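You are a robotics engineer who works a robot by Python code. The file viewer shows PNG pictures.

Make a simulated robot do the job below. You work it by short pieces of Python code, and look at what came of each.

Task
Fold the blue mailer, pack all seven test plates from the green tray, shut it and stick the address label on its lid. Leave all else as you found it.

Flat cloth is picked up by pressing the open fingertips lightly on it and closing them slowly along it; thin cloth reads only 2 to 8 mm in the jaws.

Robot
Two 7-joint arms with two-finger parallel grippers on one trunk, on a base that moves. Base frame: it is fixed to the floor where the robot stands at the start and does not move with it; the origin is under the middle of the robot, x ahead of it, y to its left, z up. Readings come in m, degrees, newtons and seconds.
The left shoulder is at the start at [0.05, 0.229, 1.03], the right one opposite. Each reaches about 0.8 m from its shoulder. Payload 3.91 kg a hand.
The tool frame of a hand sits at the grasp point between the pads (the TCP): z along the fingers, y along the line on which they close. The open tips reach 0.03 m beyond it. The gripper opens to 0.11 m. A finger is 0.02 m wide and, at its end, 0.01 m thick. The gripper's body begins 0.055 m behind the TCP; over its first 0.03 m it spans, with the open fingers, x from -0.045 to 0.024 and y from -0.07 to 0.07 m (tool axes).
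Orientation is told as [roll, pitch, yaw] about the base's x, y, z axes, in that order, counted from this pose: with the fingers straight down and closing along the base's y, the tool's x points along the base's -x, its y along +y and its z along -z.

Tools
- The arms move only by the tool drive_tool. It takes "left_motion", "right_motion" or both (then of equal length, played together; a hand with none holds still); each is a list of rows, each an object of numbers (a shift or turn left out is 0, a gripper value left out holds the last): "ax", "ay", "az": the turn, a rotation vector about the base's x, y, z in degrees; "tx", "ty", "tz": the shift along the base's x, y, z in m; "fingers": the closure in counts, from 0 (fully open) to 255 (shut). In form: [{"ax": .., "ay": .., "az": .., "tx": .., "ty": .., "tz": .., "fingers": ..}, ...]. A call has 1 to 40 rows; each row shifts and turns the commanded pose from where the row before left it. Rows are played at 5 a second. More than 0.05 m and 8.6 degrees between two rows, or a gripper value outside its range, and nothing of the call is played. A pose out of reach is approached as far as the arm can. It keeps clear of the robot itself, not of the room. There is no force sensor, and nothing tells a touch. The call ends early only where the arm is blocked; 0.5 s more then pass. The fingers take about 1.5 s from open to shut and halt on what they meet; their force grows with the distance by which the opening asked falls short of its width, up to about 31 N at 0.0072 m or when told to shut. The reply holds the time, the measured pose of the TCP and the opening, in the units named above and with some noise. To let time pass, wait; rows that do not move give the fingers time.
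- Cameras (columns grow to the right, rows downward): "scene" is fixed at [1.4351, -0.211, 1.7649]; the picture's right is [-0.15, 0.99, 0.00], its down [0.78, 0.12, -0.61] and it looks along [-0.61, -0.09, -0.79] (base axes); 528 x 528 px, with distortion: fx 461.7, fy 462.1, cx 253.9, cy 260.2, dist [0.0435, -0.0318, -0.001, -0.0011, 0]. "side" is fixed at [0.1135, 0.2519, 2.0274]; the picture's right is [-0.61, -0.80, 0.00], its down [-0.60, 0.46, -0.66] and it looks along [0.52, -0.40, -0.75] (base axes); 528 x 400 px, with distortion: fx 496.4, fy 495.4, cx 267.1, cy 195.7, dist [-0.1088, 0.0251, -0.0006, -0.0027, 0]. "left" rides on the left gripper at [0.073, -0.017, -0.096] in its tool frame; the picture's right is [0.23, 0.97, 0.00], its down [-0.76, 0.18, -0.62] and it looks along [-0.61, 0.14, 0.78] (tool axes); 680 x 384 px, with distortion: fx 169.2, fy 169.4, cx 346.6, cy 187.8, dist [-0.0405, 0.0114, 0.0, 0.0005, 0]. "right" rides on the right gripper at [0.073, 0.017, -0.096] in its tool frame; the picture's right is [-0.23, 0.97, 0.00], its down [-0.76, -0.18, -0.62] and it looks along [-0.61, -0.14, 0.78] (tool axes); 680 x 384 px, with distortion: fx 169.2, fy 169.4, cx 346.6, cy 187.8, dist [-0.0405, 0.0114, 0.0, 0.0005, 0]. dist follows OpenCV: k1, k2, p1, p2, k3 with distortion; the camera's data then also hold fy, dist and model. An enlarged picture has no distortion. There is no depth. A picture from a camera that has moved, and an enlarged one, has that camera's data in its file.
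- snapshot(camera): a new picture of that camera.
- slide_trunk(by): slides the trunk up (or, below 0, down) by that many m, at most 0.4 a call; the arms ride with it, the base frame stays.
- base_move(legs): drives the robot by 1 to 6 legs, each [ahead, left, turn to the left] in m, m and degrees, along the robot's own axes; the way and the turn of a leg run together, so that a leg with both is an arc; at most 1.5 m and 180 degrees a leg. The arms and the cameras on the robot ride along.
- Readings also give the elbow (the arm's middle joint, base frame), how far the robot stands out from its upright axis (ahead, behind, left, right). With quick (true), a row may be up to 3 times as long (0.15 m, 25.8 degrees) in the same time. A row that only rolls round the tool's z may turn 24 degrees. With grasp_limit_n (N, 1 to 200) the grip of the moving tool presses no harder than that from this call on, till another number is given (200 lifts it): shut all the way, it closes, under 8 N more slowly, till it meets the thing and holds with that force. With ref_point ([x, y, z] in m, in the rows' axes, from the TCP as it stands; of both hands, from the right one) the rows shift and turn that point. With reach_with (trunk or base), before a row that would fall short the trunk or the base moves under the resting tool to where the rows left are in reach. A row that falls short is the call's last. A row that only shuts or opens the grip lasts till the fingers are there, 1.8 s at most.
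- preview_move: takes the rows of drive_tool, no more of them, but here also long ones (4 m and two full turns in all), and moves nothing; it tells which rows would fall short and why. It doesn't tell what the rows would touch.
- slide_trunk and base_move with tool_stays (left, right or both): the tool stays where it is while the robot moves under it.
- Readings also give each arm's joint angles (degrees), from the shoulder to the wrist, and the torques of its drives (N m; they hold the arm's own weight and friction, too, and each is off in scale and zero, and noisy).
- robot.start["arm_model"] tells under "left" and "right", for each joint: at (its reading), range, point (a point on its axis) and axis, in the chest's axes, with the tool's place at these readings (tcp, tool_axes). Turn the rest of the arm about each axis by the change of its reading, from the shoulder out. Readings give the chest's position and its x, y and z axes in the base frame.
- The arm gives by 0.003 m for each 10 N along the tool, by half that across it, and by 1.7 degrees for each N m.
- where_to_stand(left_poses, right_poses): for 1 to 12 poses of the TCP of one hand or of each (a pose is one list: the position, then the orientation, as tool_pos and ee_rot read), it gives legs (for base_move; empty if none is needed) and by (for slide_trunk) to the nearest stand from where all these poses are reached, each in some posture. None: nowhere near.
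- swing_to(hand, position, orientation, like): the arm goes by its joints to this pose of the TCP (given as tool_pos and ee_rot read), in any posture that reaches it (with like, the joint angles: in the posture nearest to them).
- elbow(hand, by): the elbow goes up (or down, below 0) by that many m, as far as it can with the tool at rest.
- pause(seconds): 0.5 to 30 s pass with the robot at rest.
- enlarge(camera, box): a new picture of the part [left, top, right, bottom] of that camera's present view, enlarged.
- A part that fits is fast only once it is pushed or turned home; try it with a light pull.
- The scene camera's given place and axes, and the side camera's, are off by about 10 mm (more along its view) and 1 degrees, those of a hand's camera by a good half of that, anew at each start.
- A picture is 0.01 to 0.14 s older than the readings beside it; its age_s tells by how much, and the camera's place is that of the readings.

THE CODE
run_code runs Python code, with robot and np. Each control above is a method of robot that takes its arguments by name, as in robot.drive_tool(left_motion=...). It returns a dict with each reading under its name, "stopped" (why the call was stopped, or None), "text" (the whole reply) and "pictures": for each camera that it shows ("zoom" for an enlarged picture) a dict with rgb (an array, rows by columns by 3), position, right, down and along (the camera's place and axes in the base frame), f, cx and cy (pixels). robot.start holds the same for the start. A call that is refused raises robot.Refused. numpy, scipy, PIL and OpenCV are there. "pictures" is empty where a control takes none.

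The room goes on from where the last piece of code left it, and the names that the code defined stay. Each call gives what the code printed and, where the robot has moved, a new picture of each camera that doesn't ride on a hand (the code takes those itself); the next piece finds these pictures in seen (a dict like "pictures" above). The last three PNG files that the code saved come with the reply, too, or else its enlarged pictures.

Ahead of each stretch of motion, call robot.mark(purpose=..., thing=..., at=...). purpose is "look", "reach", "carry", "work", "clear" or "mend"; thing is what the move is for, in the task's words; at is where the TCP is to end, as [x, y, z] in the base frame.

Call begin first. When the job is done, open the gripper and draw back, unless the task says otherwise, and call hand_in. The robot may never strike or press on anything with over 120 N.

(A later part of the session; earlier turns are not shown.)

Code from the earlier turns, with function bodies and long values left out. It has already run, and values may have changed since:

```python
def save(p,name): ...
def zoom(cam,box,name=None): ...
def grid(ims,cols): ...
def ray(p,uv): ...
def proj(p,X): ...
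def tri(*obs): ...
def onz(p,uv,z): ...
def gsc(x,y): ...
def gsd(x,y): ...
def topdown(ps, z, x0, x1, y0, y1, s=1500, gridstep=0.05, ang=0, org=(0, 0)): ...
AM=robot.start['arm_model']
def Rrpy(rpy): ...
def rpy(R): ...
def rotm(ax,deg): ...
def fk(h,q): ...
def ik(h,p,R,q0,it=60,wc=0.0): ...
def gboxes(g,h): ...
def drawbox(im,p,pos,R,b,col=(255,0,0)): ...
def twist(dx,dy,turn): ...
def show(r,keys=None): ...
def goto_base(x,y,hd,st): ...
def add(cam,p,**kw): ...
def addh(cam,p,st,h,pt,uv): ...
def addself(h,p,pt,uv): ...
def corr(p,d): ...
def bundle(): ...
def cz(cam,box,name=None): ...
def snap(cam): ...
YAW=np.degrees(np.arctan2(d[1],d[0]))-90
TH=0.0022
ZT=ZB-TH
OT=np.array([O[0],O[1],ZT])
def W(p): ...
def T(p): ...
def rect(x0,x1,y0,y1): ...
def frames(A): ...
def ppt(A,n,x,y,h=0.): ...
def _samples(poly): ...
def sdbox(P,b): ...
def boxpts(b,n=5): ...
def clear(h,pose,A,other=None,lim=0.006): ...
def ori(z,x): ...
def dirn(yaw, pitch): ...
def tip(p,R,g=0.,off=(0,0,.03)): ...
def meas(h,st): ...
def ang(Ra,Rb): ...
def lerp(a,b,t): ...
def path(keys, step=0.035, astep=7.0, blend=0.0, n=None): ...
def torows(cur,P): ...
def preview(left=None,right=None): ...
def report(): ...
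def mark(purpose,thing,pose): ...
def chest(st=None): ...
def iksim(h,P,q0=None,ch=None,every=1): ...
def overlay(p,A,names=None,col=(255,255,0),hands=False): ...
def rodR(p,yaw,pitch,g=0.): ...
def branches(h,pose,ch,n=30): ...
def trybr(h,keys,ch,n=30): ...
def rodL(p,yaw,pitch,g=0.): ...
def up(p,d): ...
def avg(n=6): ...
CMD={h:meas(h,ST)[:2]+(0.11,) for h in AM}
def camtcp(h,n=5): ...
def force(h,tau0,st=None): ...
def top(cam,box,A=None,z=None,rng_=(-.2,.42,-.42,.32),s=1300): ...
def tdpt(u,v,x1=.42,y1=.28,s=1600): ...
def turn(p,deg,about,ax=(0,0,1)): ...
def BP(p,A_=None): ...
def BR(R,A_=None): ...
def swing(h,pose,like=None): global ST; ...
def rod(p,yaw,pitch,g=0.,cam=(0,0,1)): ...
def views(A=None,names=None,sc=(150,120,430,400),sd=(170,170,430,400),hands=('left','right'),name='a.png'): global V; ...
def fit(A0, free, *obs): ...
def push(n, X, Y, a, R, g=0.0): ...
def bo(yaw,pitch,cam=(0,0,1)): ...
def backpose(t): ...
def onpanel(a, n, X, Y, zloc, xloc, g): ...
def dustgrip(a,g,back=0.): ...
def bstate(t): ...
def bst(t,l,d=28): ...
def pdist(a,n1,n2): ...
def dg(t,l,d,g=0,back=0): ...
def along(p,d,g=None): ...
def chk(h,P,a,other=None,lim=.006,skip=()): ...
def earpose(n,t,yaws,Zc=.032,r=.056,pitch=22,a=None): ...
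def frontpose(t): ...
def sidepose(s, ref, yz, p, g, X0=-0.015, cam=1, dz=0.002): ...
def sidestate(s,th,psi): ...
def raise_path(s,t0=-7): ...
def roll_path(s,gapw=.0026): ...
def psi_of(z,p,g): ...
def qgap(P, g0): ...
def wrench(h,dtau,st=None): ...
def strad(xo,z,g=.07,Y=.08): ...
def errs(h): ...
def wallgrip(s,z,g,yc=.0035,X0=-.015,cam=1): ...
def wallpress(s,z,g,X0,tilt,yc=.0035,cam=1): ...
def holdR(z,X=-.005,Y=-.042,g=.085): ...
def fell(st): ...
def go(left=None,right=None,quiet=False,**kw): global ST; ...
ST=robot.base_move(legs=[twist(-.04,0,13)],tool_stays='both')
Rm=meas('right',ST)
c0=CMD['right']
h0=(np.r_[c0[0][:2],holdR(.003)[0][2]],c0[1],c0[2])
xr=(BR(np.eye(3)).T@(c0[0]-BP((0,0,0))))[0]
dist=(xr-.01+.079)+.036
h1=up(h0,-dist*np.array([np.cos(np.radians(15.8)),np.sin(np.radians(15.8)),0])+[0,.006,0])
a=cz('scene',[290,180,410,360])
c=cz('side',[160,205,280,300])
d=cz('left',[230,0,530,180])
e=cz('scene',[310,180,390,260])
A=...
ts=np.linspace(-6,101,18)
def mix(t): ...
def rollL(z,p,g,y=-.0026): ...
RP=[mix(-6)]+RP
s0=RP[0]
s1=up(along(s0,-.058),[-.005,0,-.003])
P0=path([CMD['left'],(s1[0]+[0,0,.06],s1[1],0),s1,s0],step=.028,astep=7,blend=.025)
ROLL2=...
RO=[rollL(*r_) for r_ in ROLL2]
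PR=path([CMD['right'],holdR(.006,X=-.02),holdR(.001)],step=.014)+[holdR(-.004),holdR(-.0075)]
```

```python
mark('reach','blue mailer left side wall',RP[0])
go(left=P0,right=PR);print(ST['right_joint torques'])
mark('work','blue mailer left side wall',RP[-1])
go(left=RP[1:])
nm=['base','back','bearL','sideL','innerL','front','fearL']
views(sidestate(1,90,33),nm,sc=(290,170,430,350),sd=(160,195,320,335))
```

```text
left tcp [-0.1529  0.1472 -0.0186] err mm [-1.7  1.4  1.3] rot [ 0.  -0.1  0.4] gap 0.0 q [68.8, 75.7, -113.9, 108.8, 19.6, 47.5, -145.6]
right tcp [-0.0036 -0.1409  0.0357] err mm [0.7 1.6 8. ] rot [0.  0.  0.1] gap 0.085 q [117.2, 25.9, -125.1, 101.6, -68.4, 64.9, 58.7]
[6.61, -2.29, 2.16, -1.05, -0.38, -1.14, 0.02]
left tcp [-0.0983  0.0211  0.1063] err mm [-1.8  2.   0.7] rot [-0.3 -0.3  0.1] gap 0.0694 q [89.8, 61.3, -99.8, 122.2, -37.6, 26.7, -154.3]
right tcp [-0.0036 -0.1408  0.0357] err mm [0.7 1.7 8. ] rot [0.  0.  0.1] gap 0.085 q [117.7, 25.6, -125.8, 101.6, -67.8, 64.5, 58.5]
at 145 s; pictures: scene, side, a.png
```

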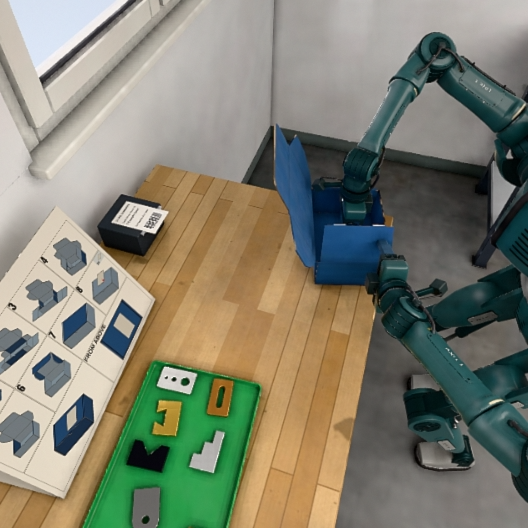

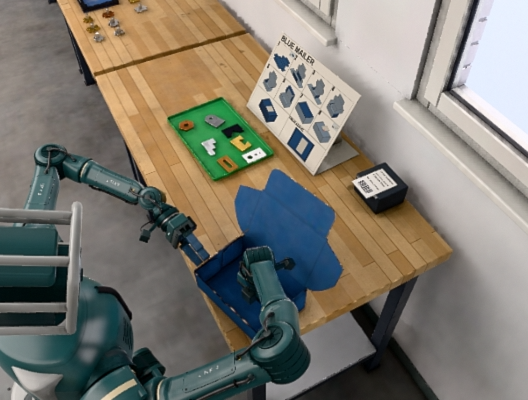

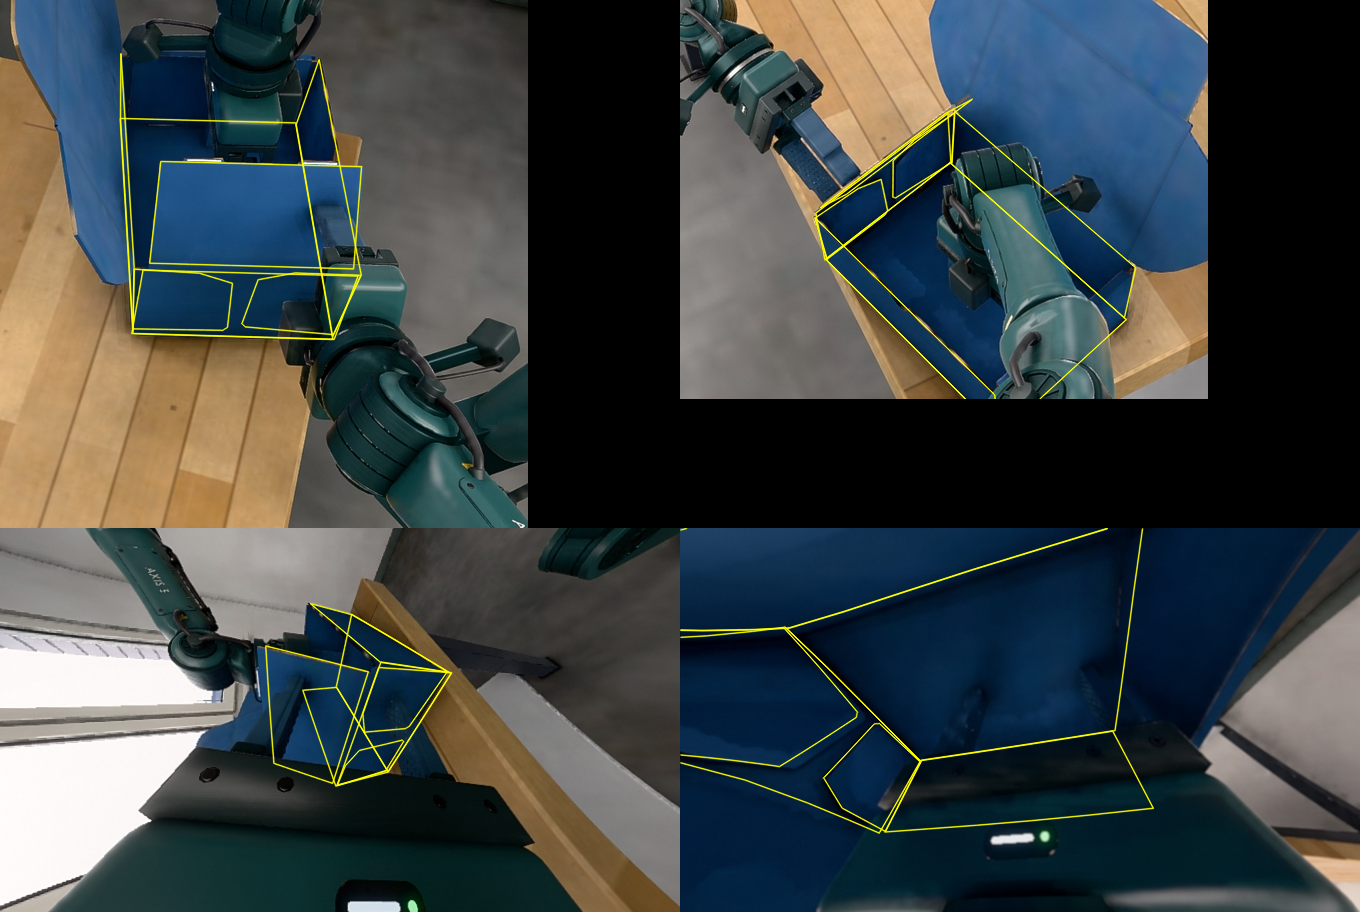

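```python
RO=[rollL(*r_,y=-.0012) for r_ in ROLL2];preview(left=RO)
mark('work','blue mailer left roll-over flap',RO[-1])
for seg in (RO[:10],RO[10:13],RO[13:]):
    go(left=seg,quiet=True);er=errs('left');print(er,ST['left_joint torques'])
    if er[0][2]>5.5 or er[1]>4: break
K=[cz('side',[190,225,270,290]),cz('right',[0,60,300,300]),cz('scene',[305,215,405,315]),cz('left',[230,0,470,200])]
save(grid([z['rgb'] for z in K],2),'a.png')
```

```text
left 16 every row is in reach
(array([-2.4939, -0.9555,  2.1703]), -0.10000000000000286) [13.05, 0.63, 5.21, -2.11, 0.29, 0.36, 0.06]
(array([-2.0061,  1.9034,  2.8252]), -2.5999999999999983) [12.21, 0.55, 4.88, -2.37, 0.13, 0.2, 0.08]
(array([-0.7182, -1.512 ,  9.7712]), 3.4000000000000004) [6.17, -0.35, -0.4, -1.43, -1.34, -0.06, 0.12]
at 150 s; pictures: scene, side, a.png
```

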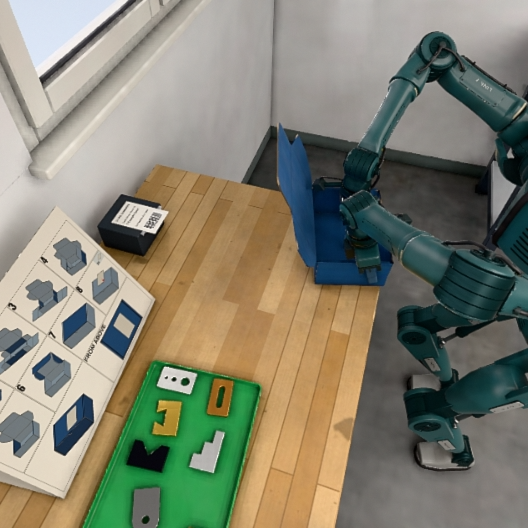

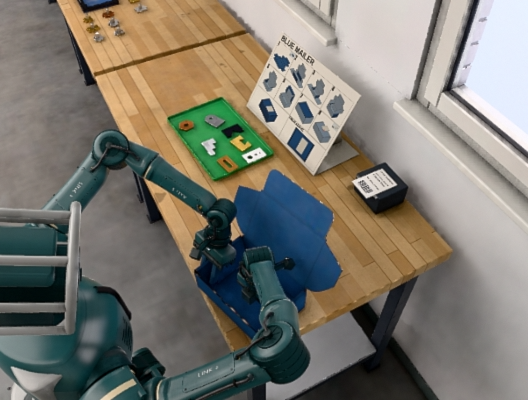

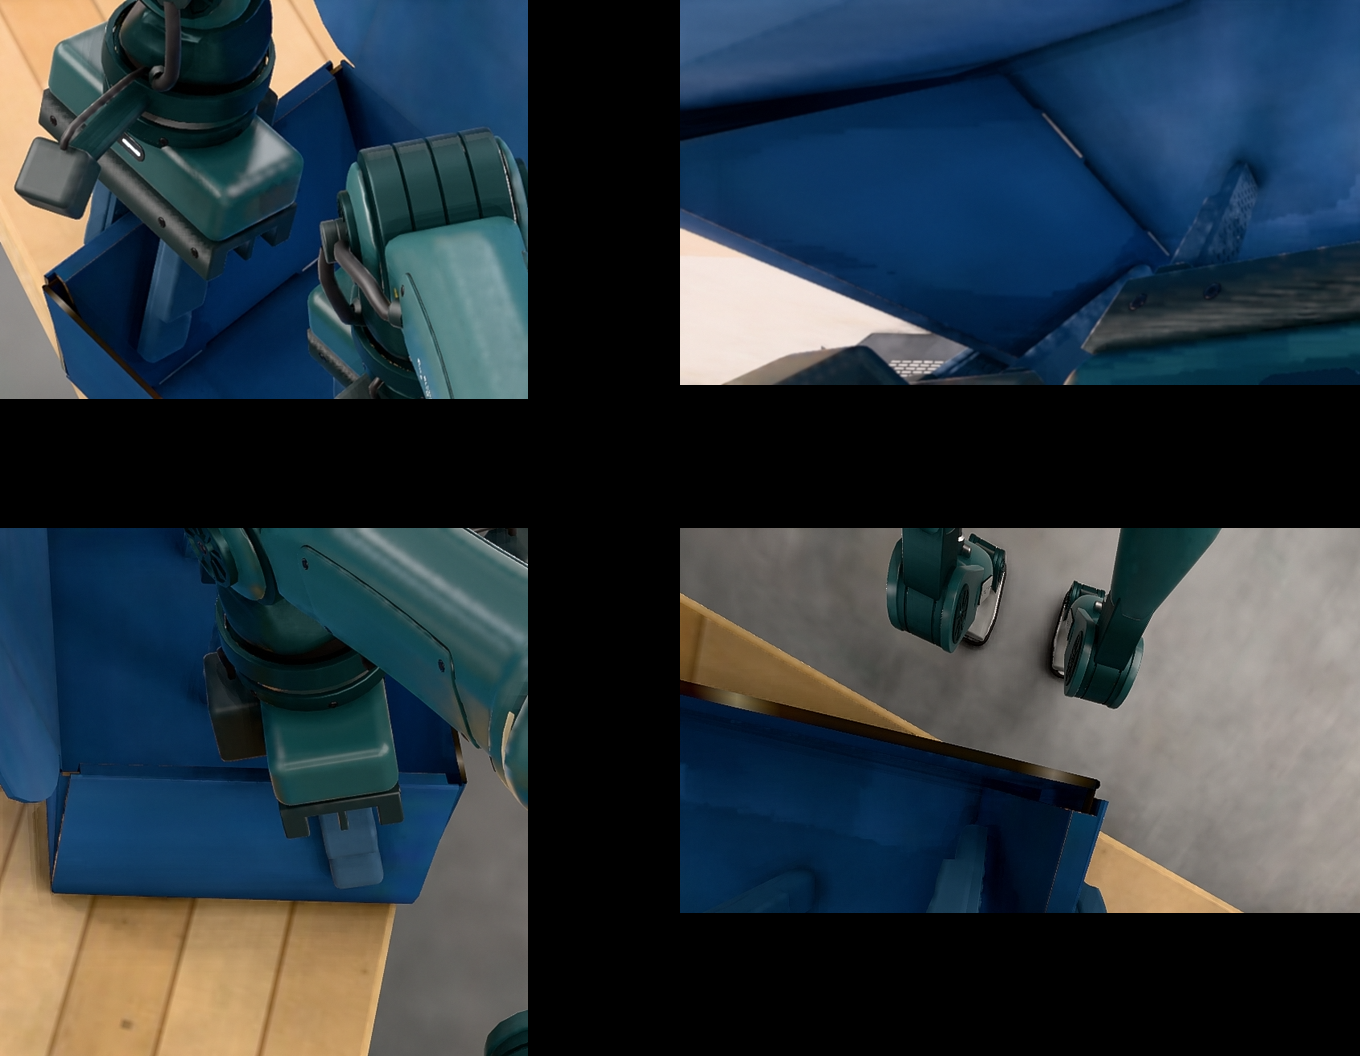

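```python
K=[cz('side',[193,262,238,297]),cz('side',[222,228,267,262]),cz('left',[380,110,470,190]),cz('left',[320,110,410,190]),cz('right',[130,90,250,210]),cz('scene',[305,250,345,290])]
save(grid([z['rgb'] for z in K],2),'a.png')
F_,M_=wrench('left',np.array([6.17,-0.35,-0.4,-1.43,-1.34,-0.06,0.12])-np.array([12.21,0.55,4.88,-2.37,0.13,0.2,0.08]));print(F_,M_,np.cross(F_,M_)/(F_@F_));report()
```

```text
[-3.1147 -0.7112 18.1252] [-0.2414 -0.3631  0.0415] [ 0.0193 -0.0125  0.0028]
left tcp [-0.0803 -0.0069  0.0574] err mm [-0.3 -1.7  9.8] rot [-0.7 -0.5 -0.1] gap 0.0274 q [115.4, 14.1, -121.4, 92.1, -46.2, 73.0, -116.4]
right tcp [-0.0037 -0.1408  0.0357] err mm [0.6 1.7 8. ] rot [ 0.1 -0.3  0.2] gap 0.085 q [117.3, 25.4, -125.9, 101.5, -68.3, 64.0, 58.6]
at 150 s; pictures: a.png
```

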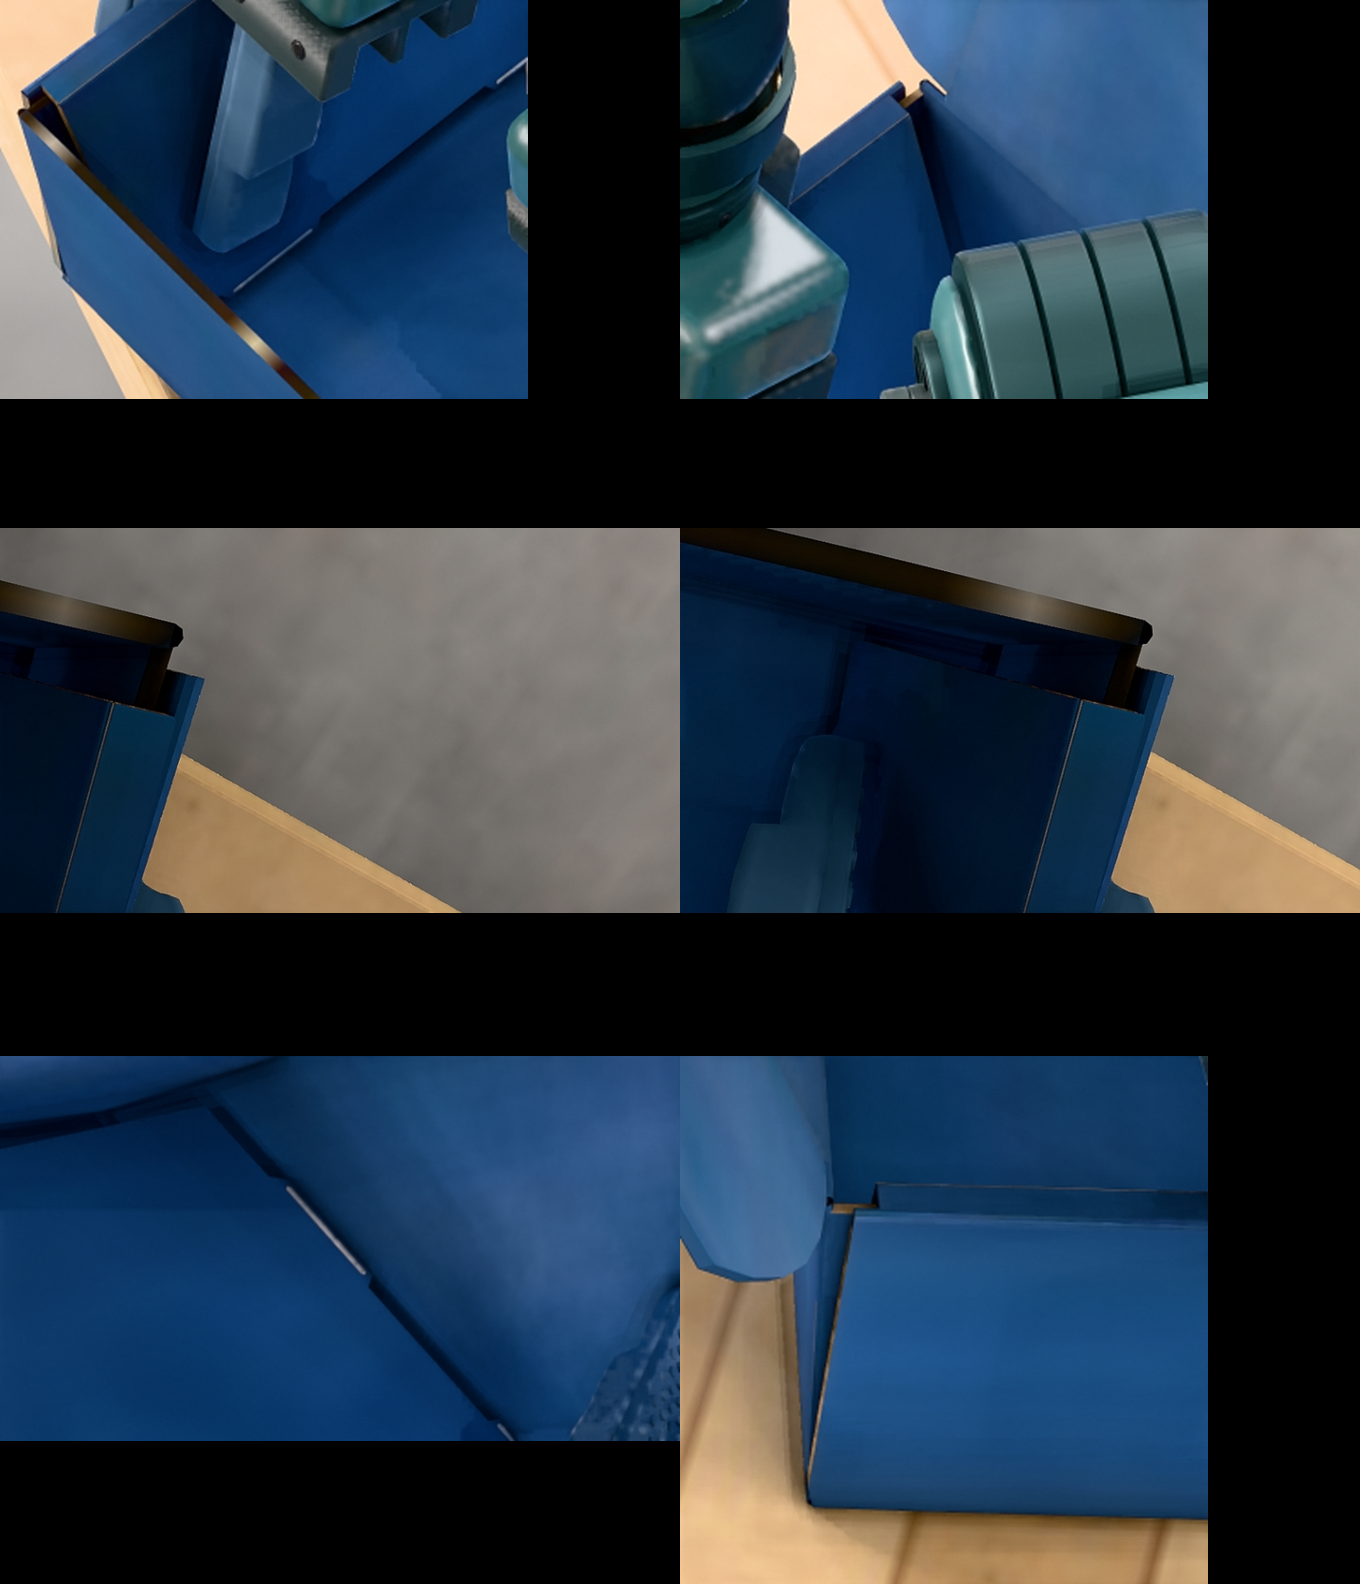

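```python
mark('work','blue mailer left lock tabs',rollL(.025,90,.008,y=-.0005))
go(left=[rollL(.022,90,.024,y=-.0012),rollL(.026,90,.024,y=-.0012),rollL(.026,90,.018,y=-.0008),rollL(.026,90,.013,y=-.0005),rollL(.026,90,.008,y=-.0003)],quiet=True);print(errs('left'),ST['left_joint torques'])
c0=CMD['left'];go(left=[(c0[0],c0[1],0)],quiet=True);print(errs('left'),ST['left_finger_gap'])
K=[cz('right',[110,90,230,210]),cz('side',[195,255,240,290])]
go(left=[(c0[0],c0[1],.02)]*2,quiet=True);print(errs('left'),ST['left_finger_gap'])
K+=[cz('right',[110,90,230,210]),cz('side',[195,255,240,290])]
save(grid([z['rgb'] for z in K],2),'a.png')
```

```text
(array([-0.1896, -1.325 ,  4.0712]), 8.2) [12.42, 0.84, 2.7, -1.3, -0.13, 1.41, 0.36]
(array([-0.7518, -0.959 ,  3.1712]), 13.899999999999999) 0.0139
(array([-1.0586, -0.1188,  0.6712]), -0.30000000000000165) 0.0197
at 153 s; pictures: scene, side, a.png
```

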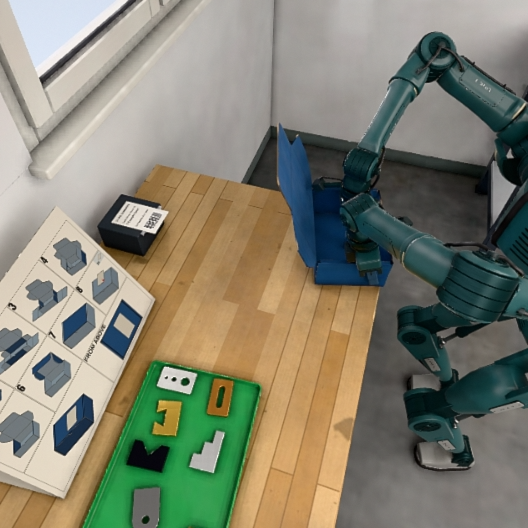

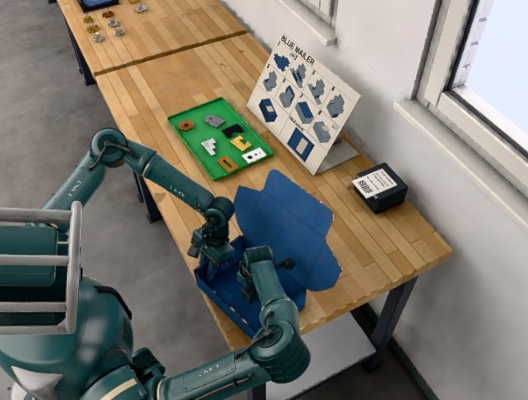

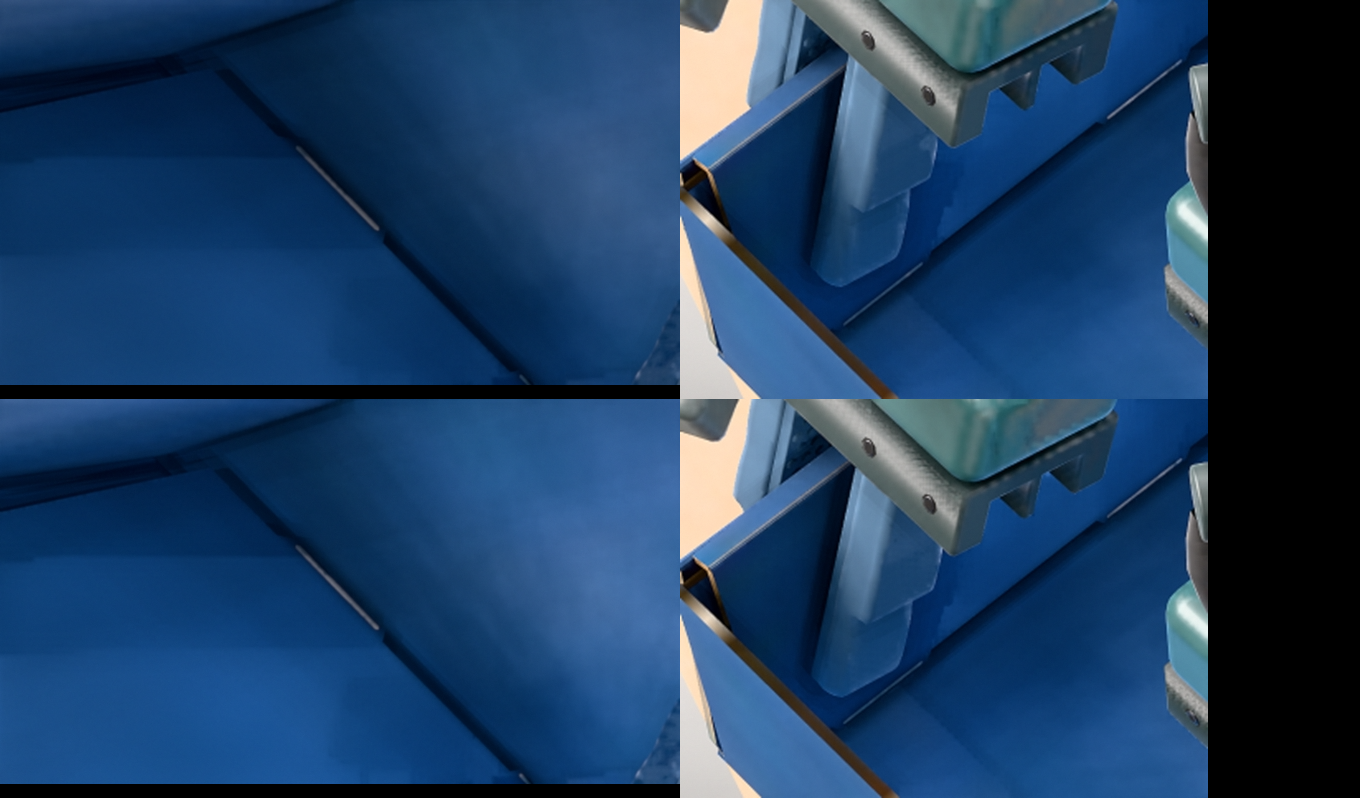

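```python
P=[rollL(.024,90,.02,y=-.003),rollL(.016,90,.02,y=-.003),rollL(.016,90,.014,y=-.001),rollL(.018,90,.007,y=-.0005)]
go(left=P,quiet=True);print(errs('left'),ST['left_finger_gap'])
c0=rollL(.021,90,.0074,y=-.0003);go(left=[(c0[0],c0[1],0)]*2,quiet=True);print(errs('left'),ST['left_finger_gap'],ST['left_joint torques'])
K=[cz('right',[110,90,230,210]),cz('side',[195,255,240,290])]
save(grid([z['rgb'] for z in K],2),'a.png')
```

```text
(array([-0.5619, -0.8755,  0.4712]), 3.3999999999999995) 0.0104
(array([-0.6926,  0.1433, -3.3288]), 8.5) 0.0085 [16.47, 1.13, 7.17, -2.84, 0.84, 0.87, 0.02]
at 155 s; pictures: scene, side, a.png
```

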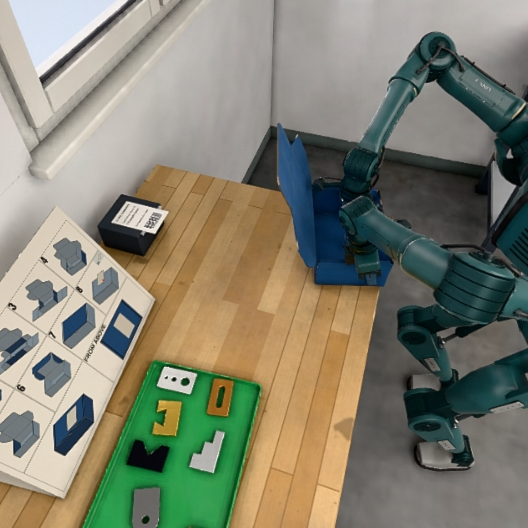

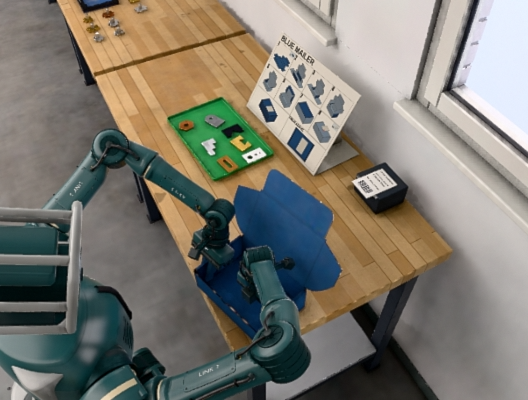

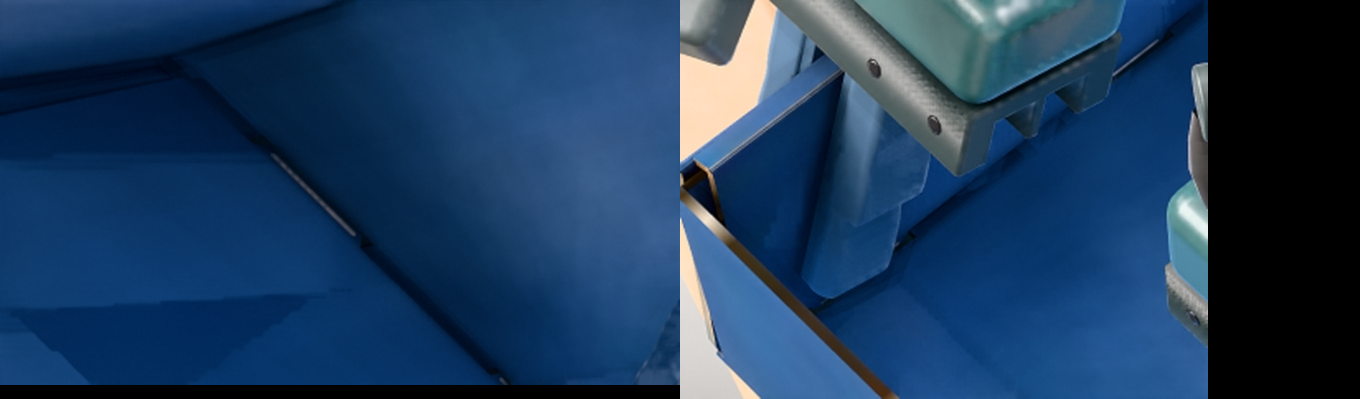

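```python
def cw(z,g): p=rollL(z,90,.0074,y=-.0003);return (p[0],p[1],g)
go(left=[cw(.018,.011),cw(.013,.011),cw(.008,.011),cw(.003,.011)],quiet=True);print(errs('left'),ST['left_joint torques'])
go(left=[cw(.003,0)],quiet=True);print(errs('left'),ST['left_finger_gap'])
K=[cz('right',[110,90,230,210])]
mark('clear','blue mailer left side wall',cw(.03,.024))
go(left=[cw(.003,.016),cw(.008,.024),cw(.018,.024),cw(.034,.024)],quiet=True);print(errs('left'))
K+=[cz('right',[110,90,230,210]),cz('side',[195,255,240,290]),cz('scene',[305,190,375,260])]
save(grid([z['rgb'] for z in K],2),'a.png')
```

```text
(array([-1.3881,  0.2226,  7.7712]), -0.0999999999999994) [9.76, 0.37, 2.25, -2.45, -0.24, 0.03, 0.07]
(array([-0.8234,  0.7621,  6.3712]), 9.1) 0.0091
(array([ 0.443 , -0.4893,  0.7712]), -0.0999999999999994)
at 159 s; pictures: scene, side, a.png
```

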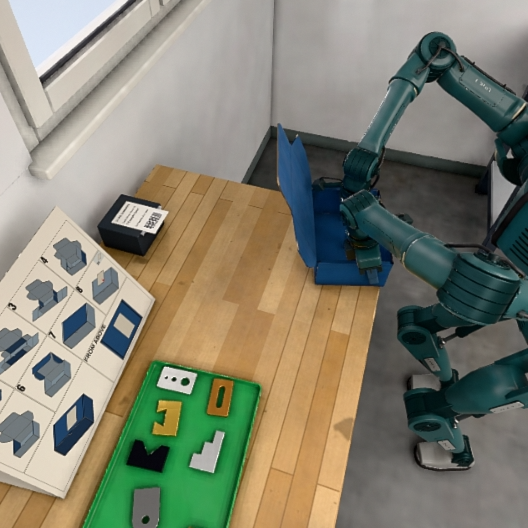

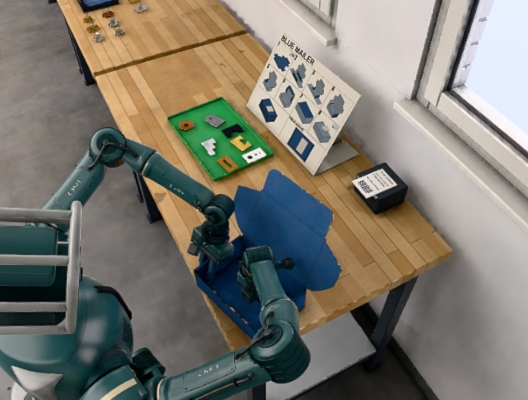

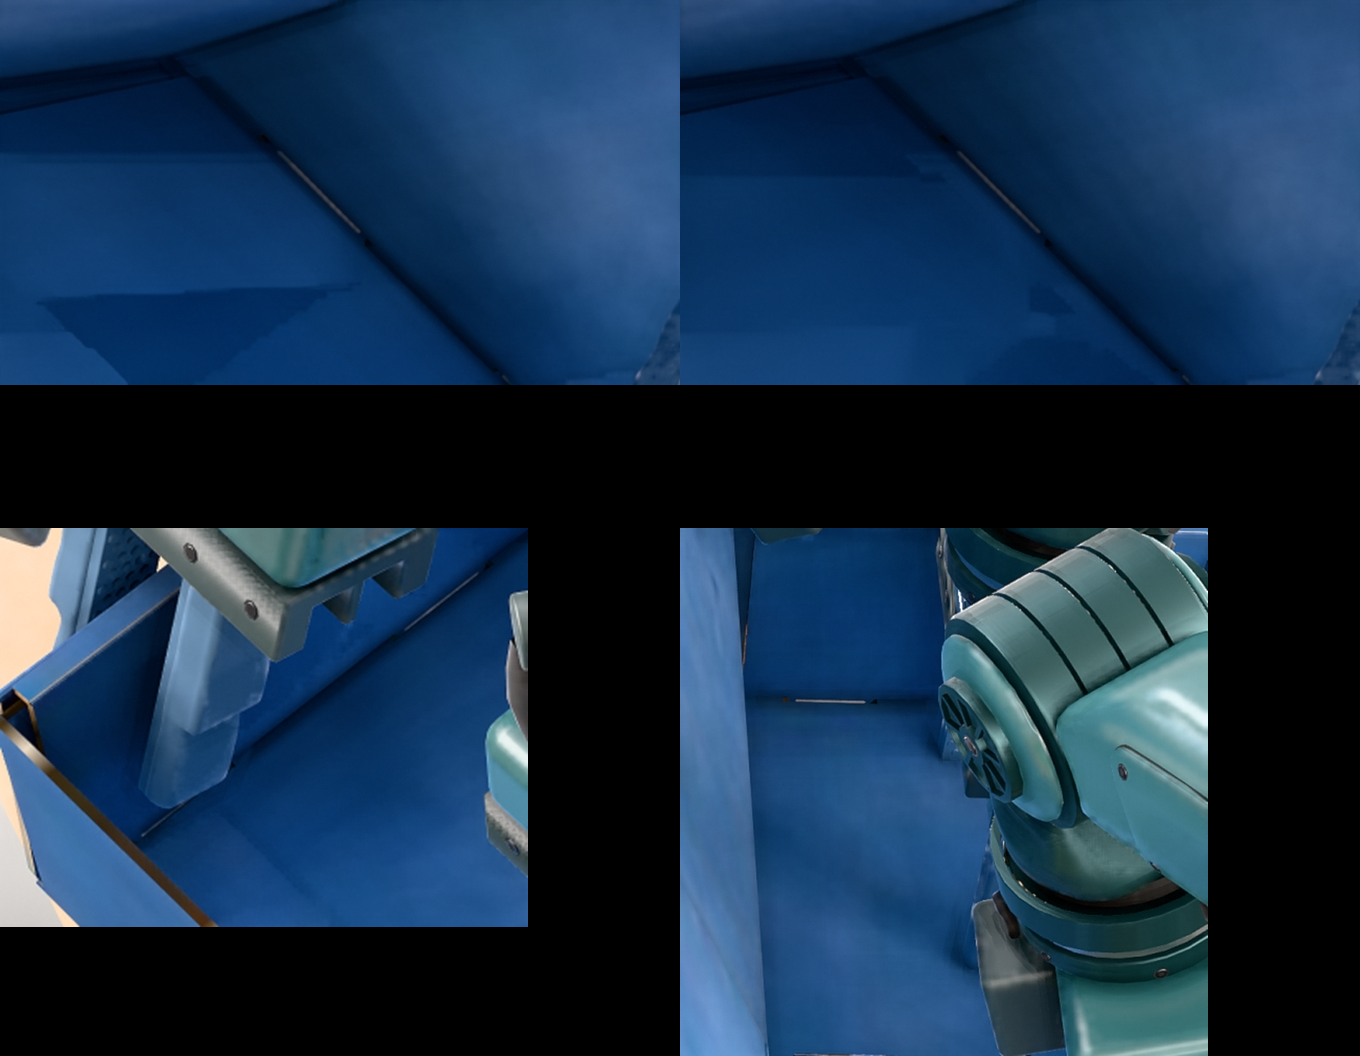

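```python
TS=[cz('side',[160,92,230,145]),cz('side',[205,92,275,145]),cz('side',[195,130,280,190])];TC=[cz('scene',[120,355,245,480]),cz('scene',[100,428,200,528])]
save(np.concatenate([topdown(TS,ZT+.008,.04,.36,.30,.74,s=2000,gridstep=.02,ang=YAW,org=OT[:2]),topdown(TC,ZT+.008,.04,.36,.30,.74,s=2000,gridstep=.02,ang=YAW,org=OT[:2])],0),'a.png')
save(grid([z['rgb'] for z in TS+TC],3),'b.png')
D1=cz('scene',[90,180,178,268]);D2=cz('side',[340,150,428,217]);save(grid([D1['rgb'],D2['rgb']],2),'c.png')
```

```text
at 159 s; pictures: a.png, b.png, c.png
```

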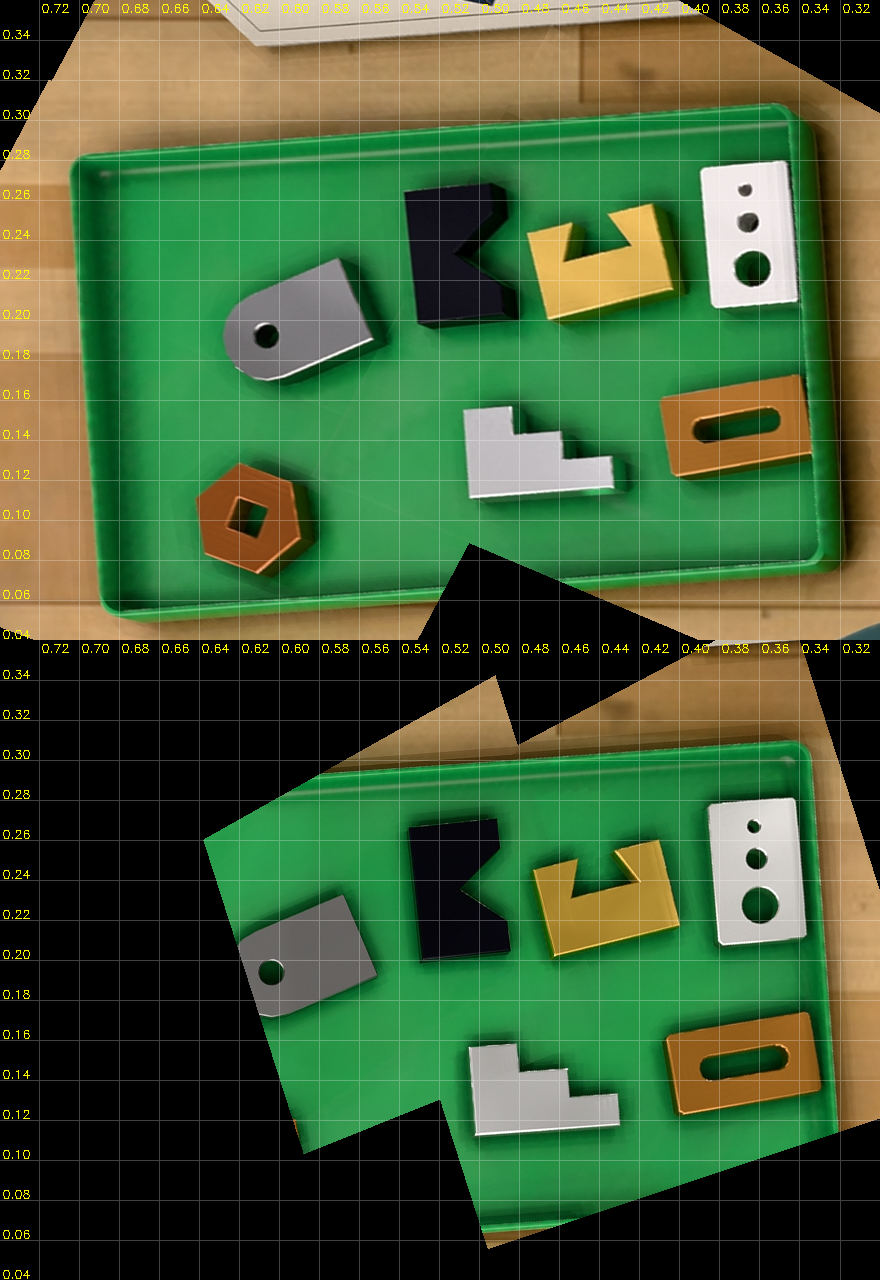

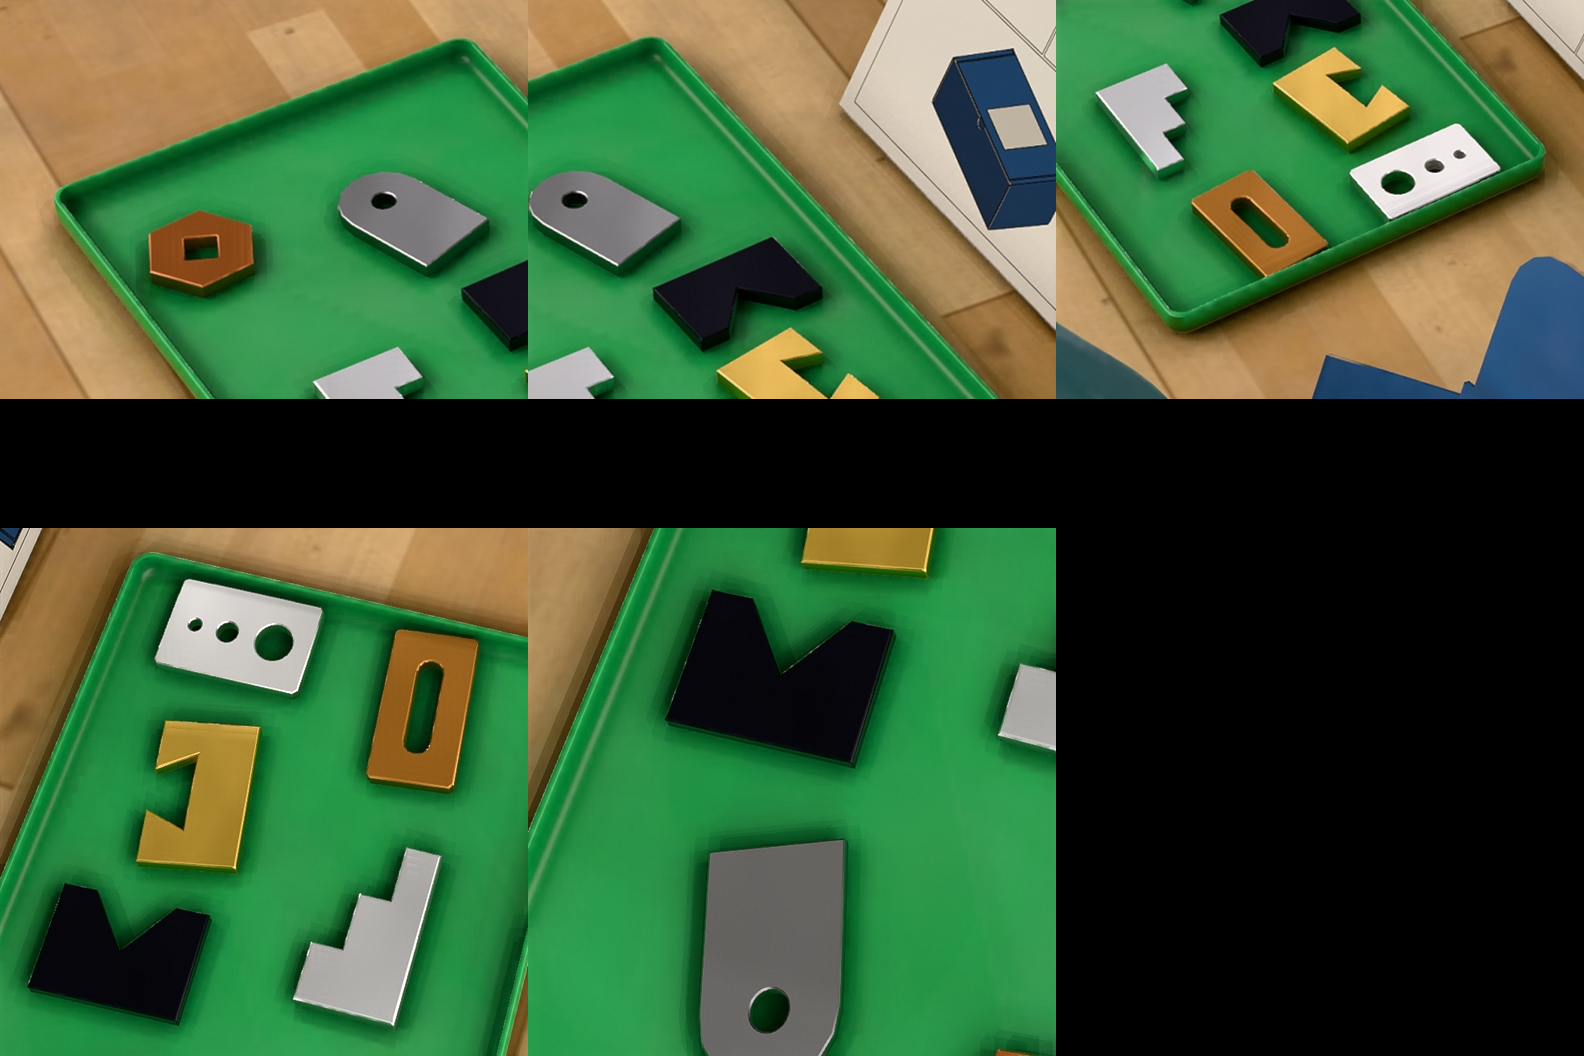

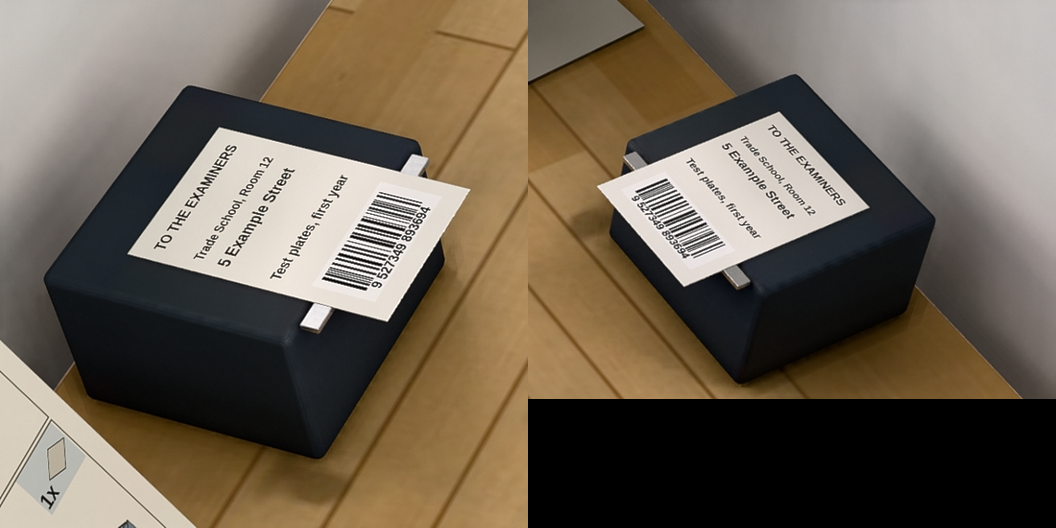

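```python
A.update(sideL=90,stripL=90,innerL=90)
print(A)
```

```text
{'x': -0.010838232656568598, 'y': -0.10073070263604446, 'yaw': 15.727490974645491, 'pitch': 0, 'roll': 0, 'z': 0, 'back': 84.7593342244457, 'lid': -20, 'dustR': 6, 'dustL': 0, 'bearL': 87.08053555942257, 'tuck': 0, 'bearR': 90.69152121859354, 'front': 87.0863104917268, 'fearR': 93.63192823423815, 'sideR': 90, 'stripR': 88, 'innerR': 91, 'fearL': 92.01765458744588, 'sideL': 90, 'stripL': 90, 'innerL': 90}
at 159 s; pictures: none, as the robot has not moved
```

```python
s1=snap('scene'); s2=snap('side')
from PIL import Image
Image.fromarray(s1['rgb']).resize((1056,1056),Image.LANCZOS).save('s1.png')
Image.fromarray(s2['rgb']).resize((1056,800),Image.LANCZOS).save('s2.png')
report()
```

```text
left tcp [-0.0815  0.0016  0.0664] err mm [ 0.6 -0.4  0.8] rot [-0.1 -0.2  0.1] gap 0.0239 q [116.5, 15.6, -121.2, 93.1, -46.2, 74.5, -116.3]
right tcp [-0.0053 -0.1419  0.0366] err mm [-1.   0.6  8.9] rot [ 0.  -0.1  0.3] gap 0.0846 q [117.4, 25.4, -125.9, 101.6, -68.1, 64.1, 58.5]
at 159 s; pictures: s1.png, s2.png
```

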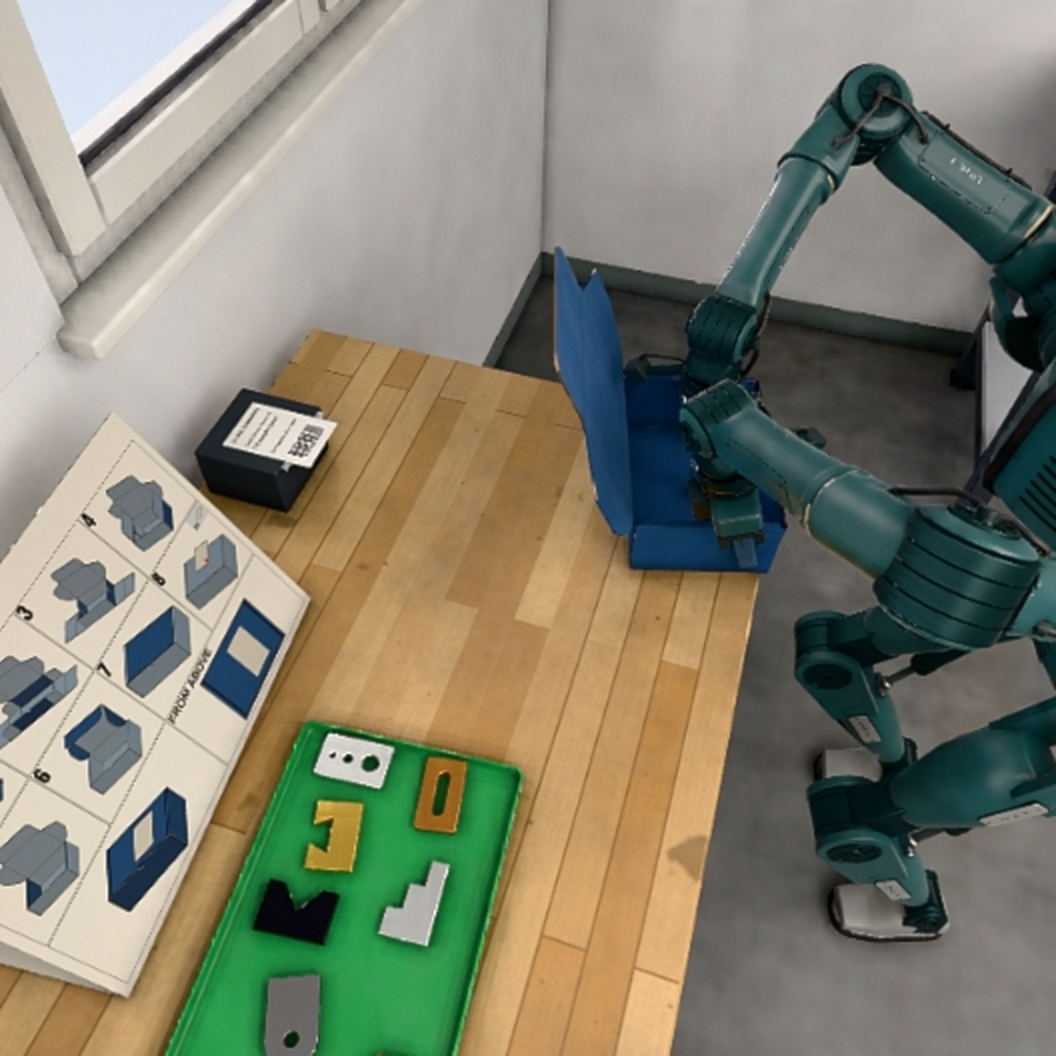

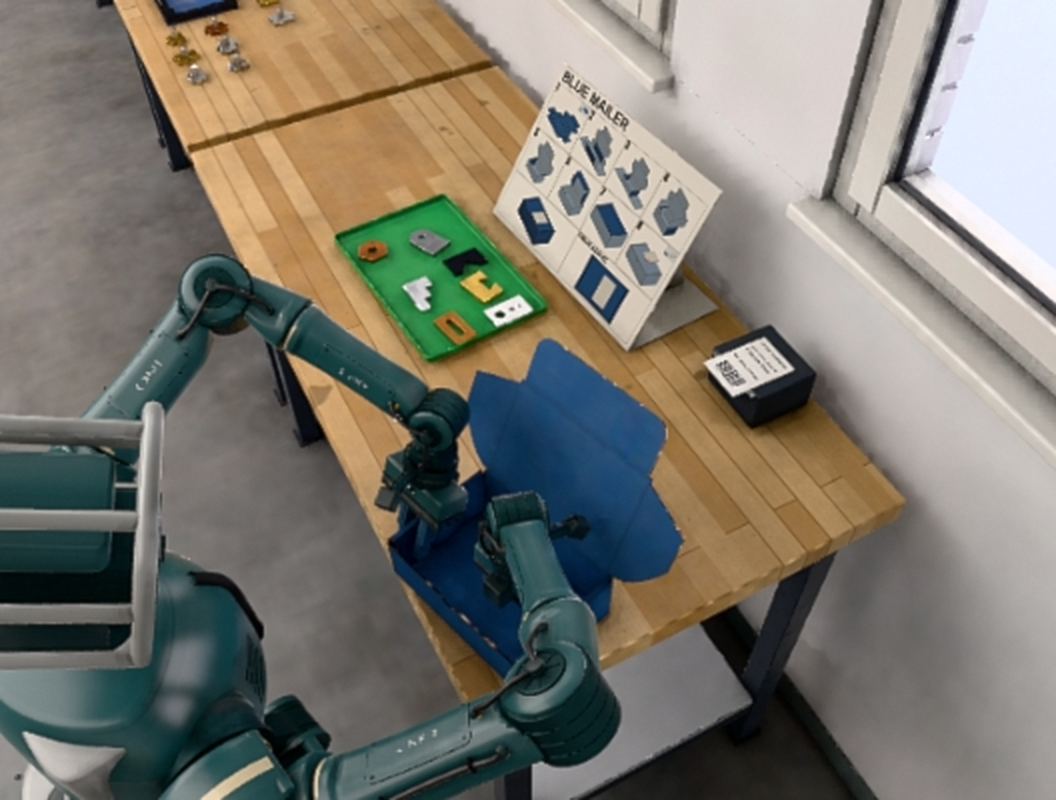

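```python
c1=cz('scene',[0,200,170,370]);c2=cz('scene',[0,330,170,500]);c3=cz('side',[240,25,370,125]);c4=cz('side',[240,80,370,180])
save(grid([np.rot90(c1['rgb'],-1),np.rot90(c2['rgb'],-1)],2),'a.png');save(grid([c3['rgb'],c4['rgb']],2),'b.png')
```

```text
at 159 s; pictures: a.png, b.png
```

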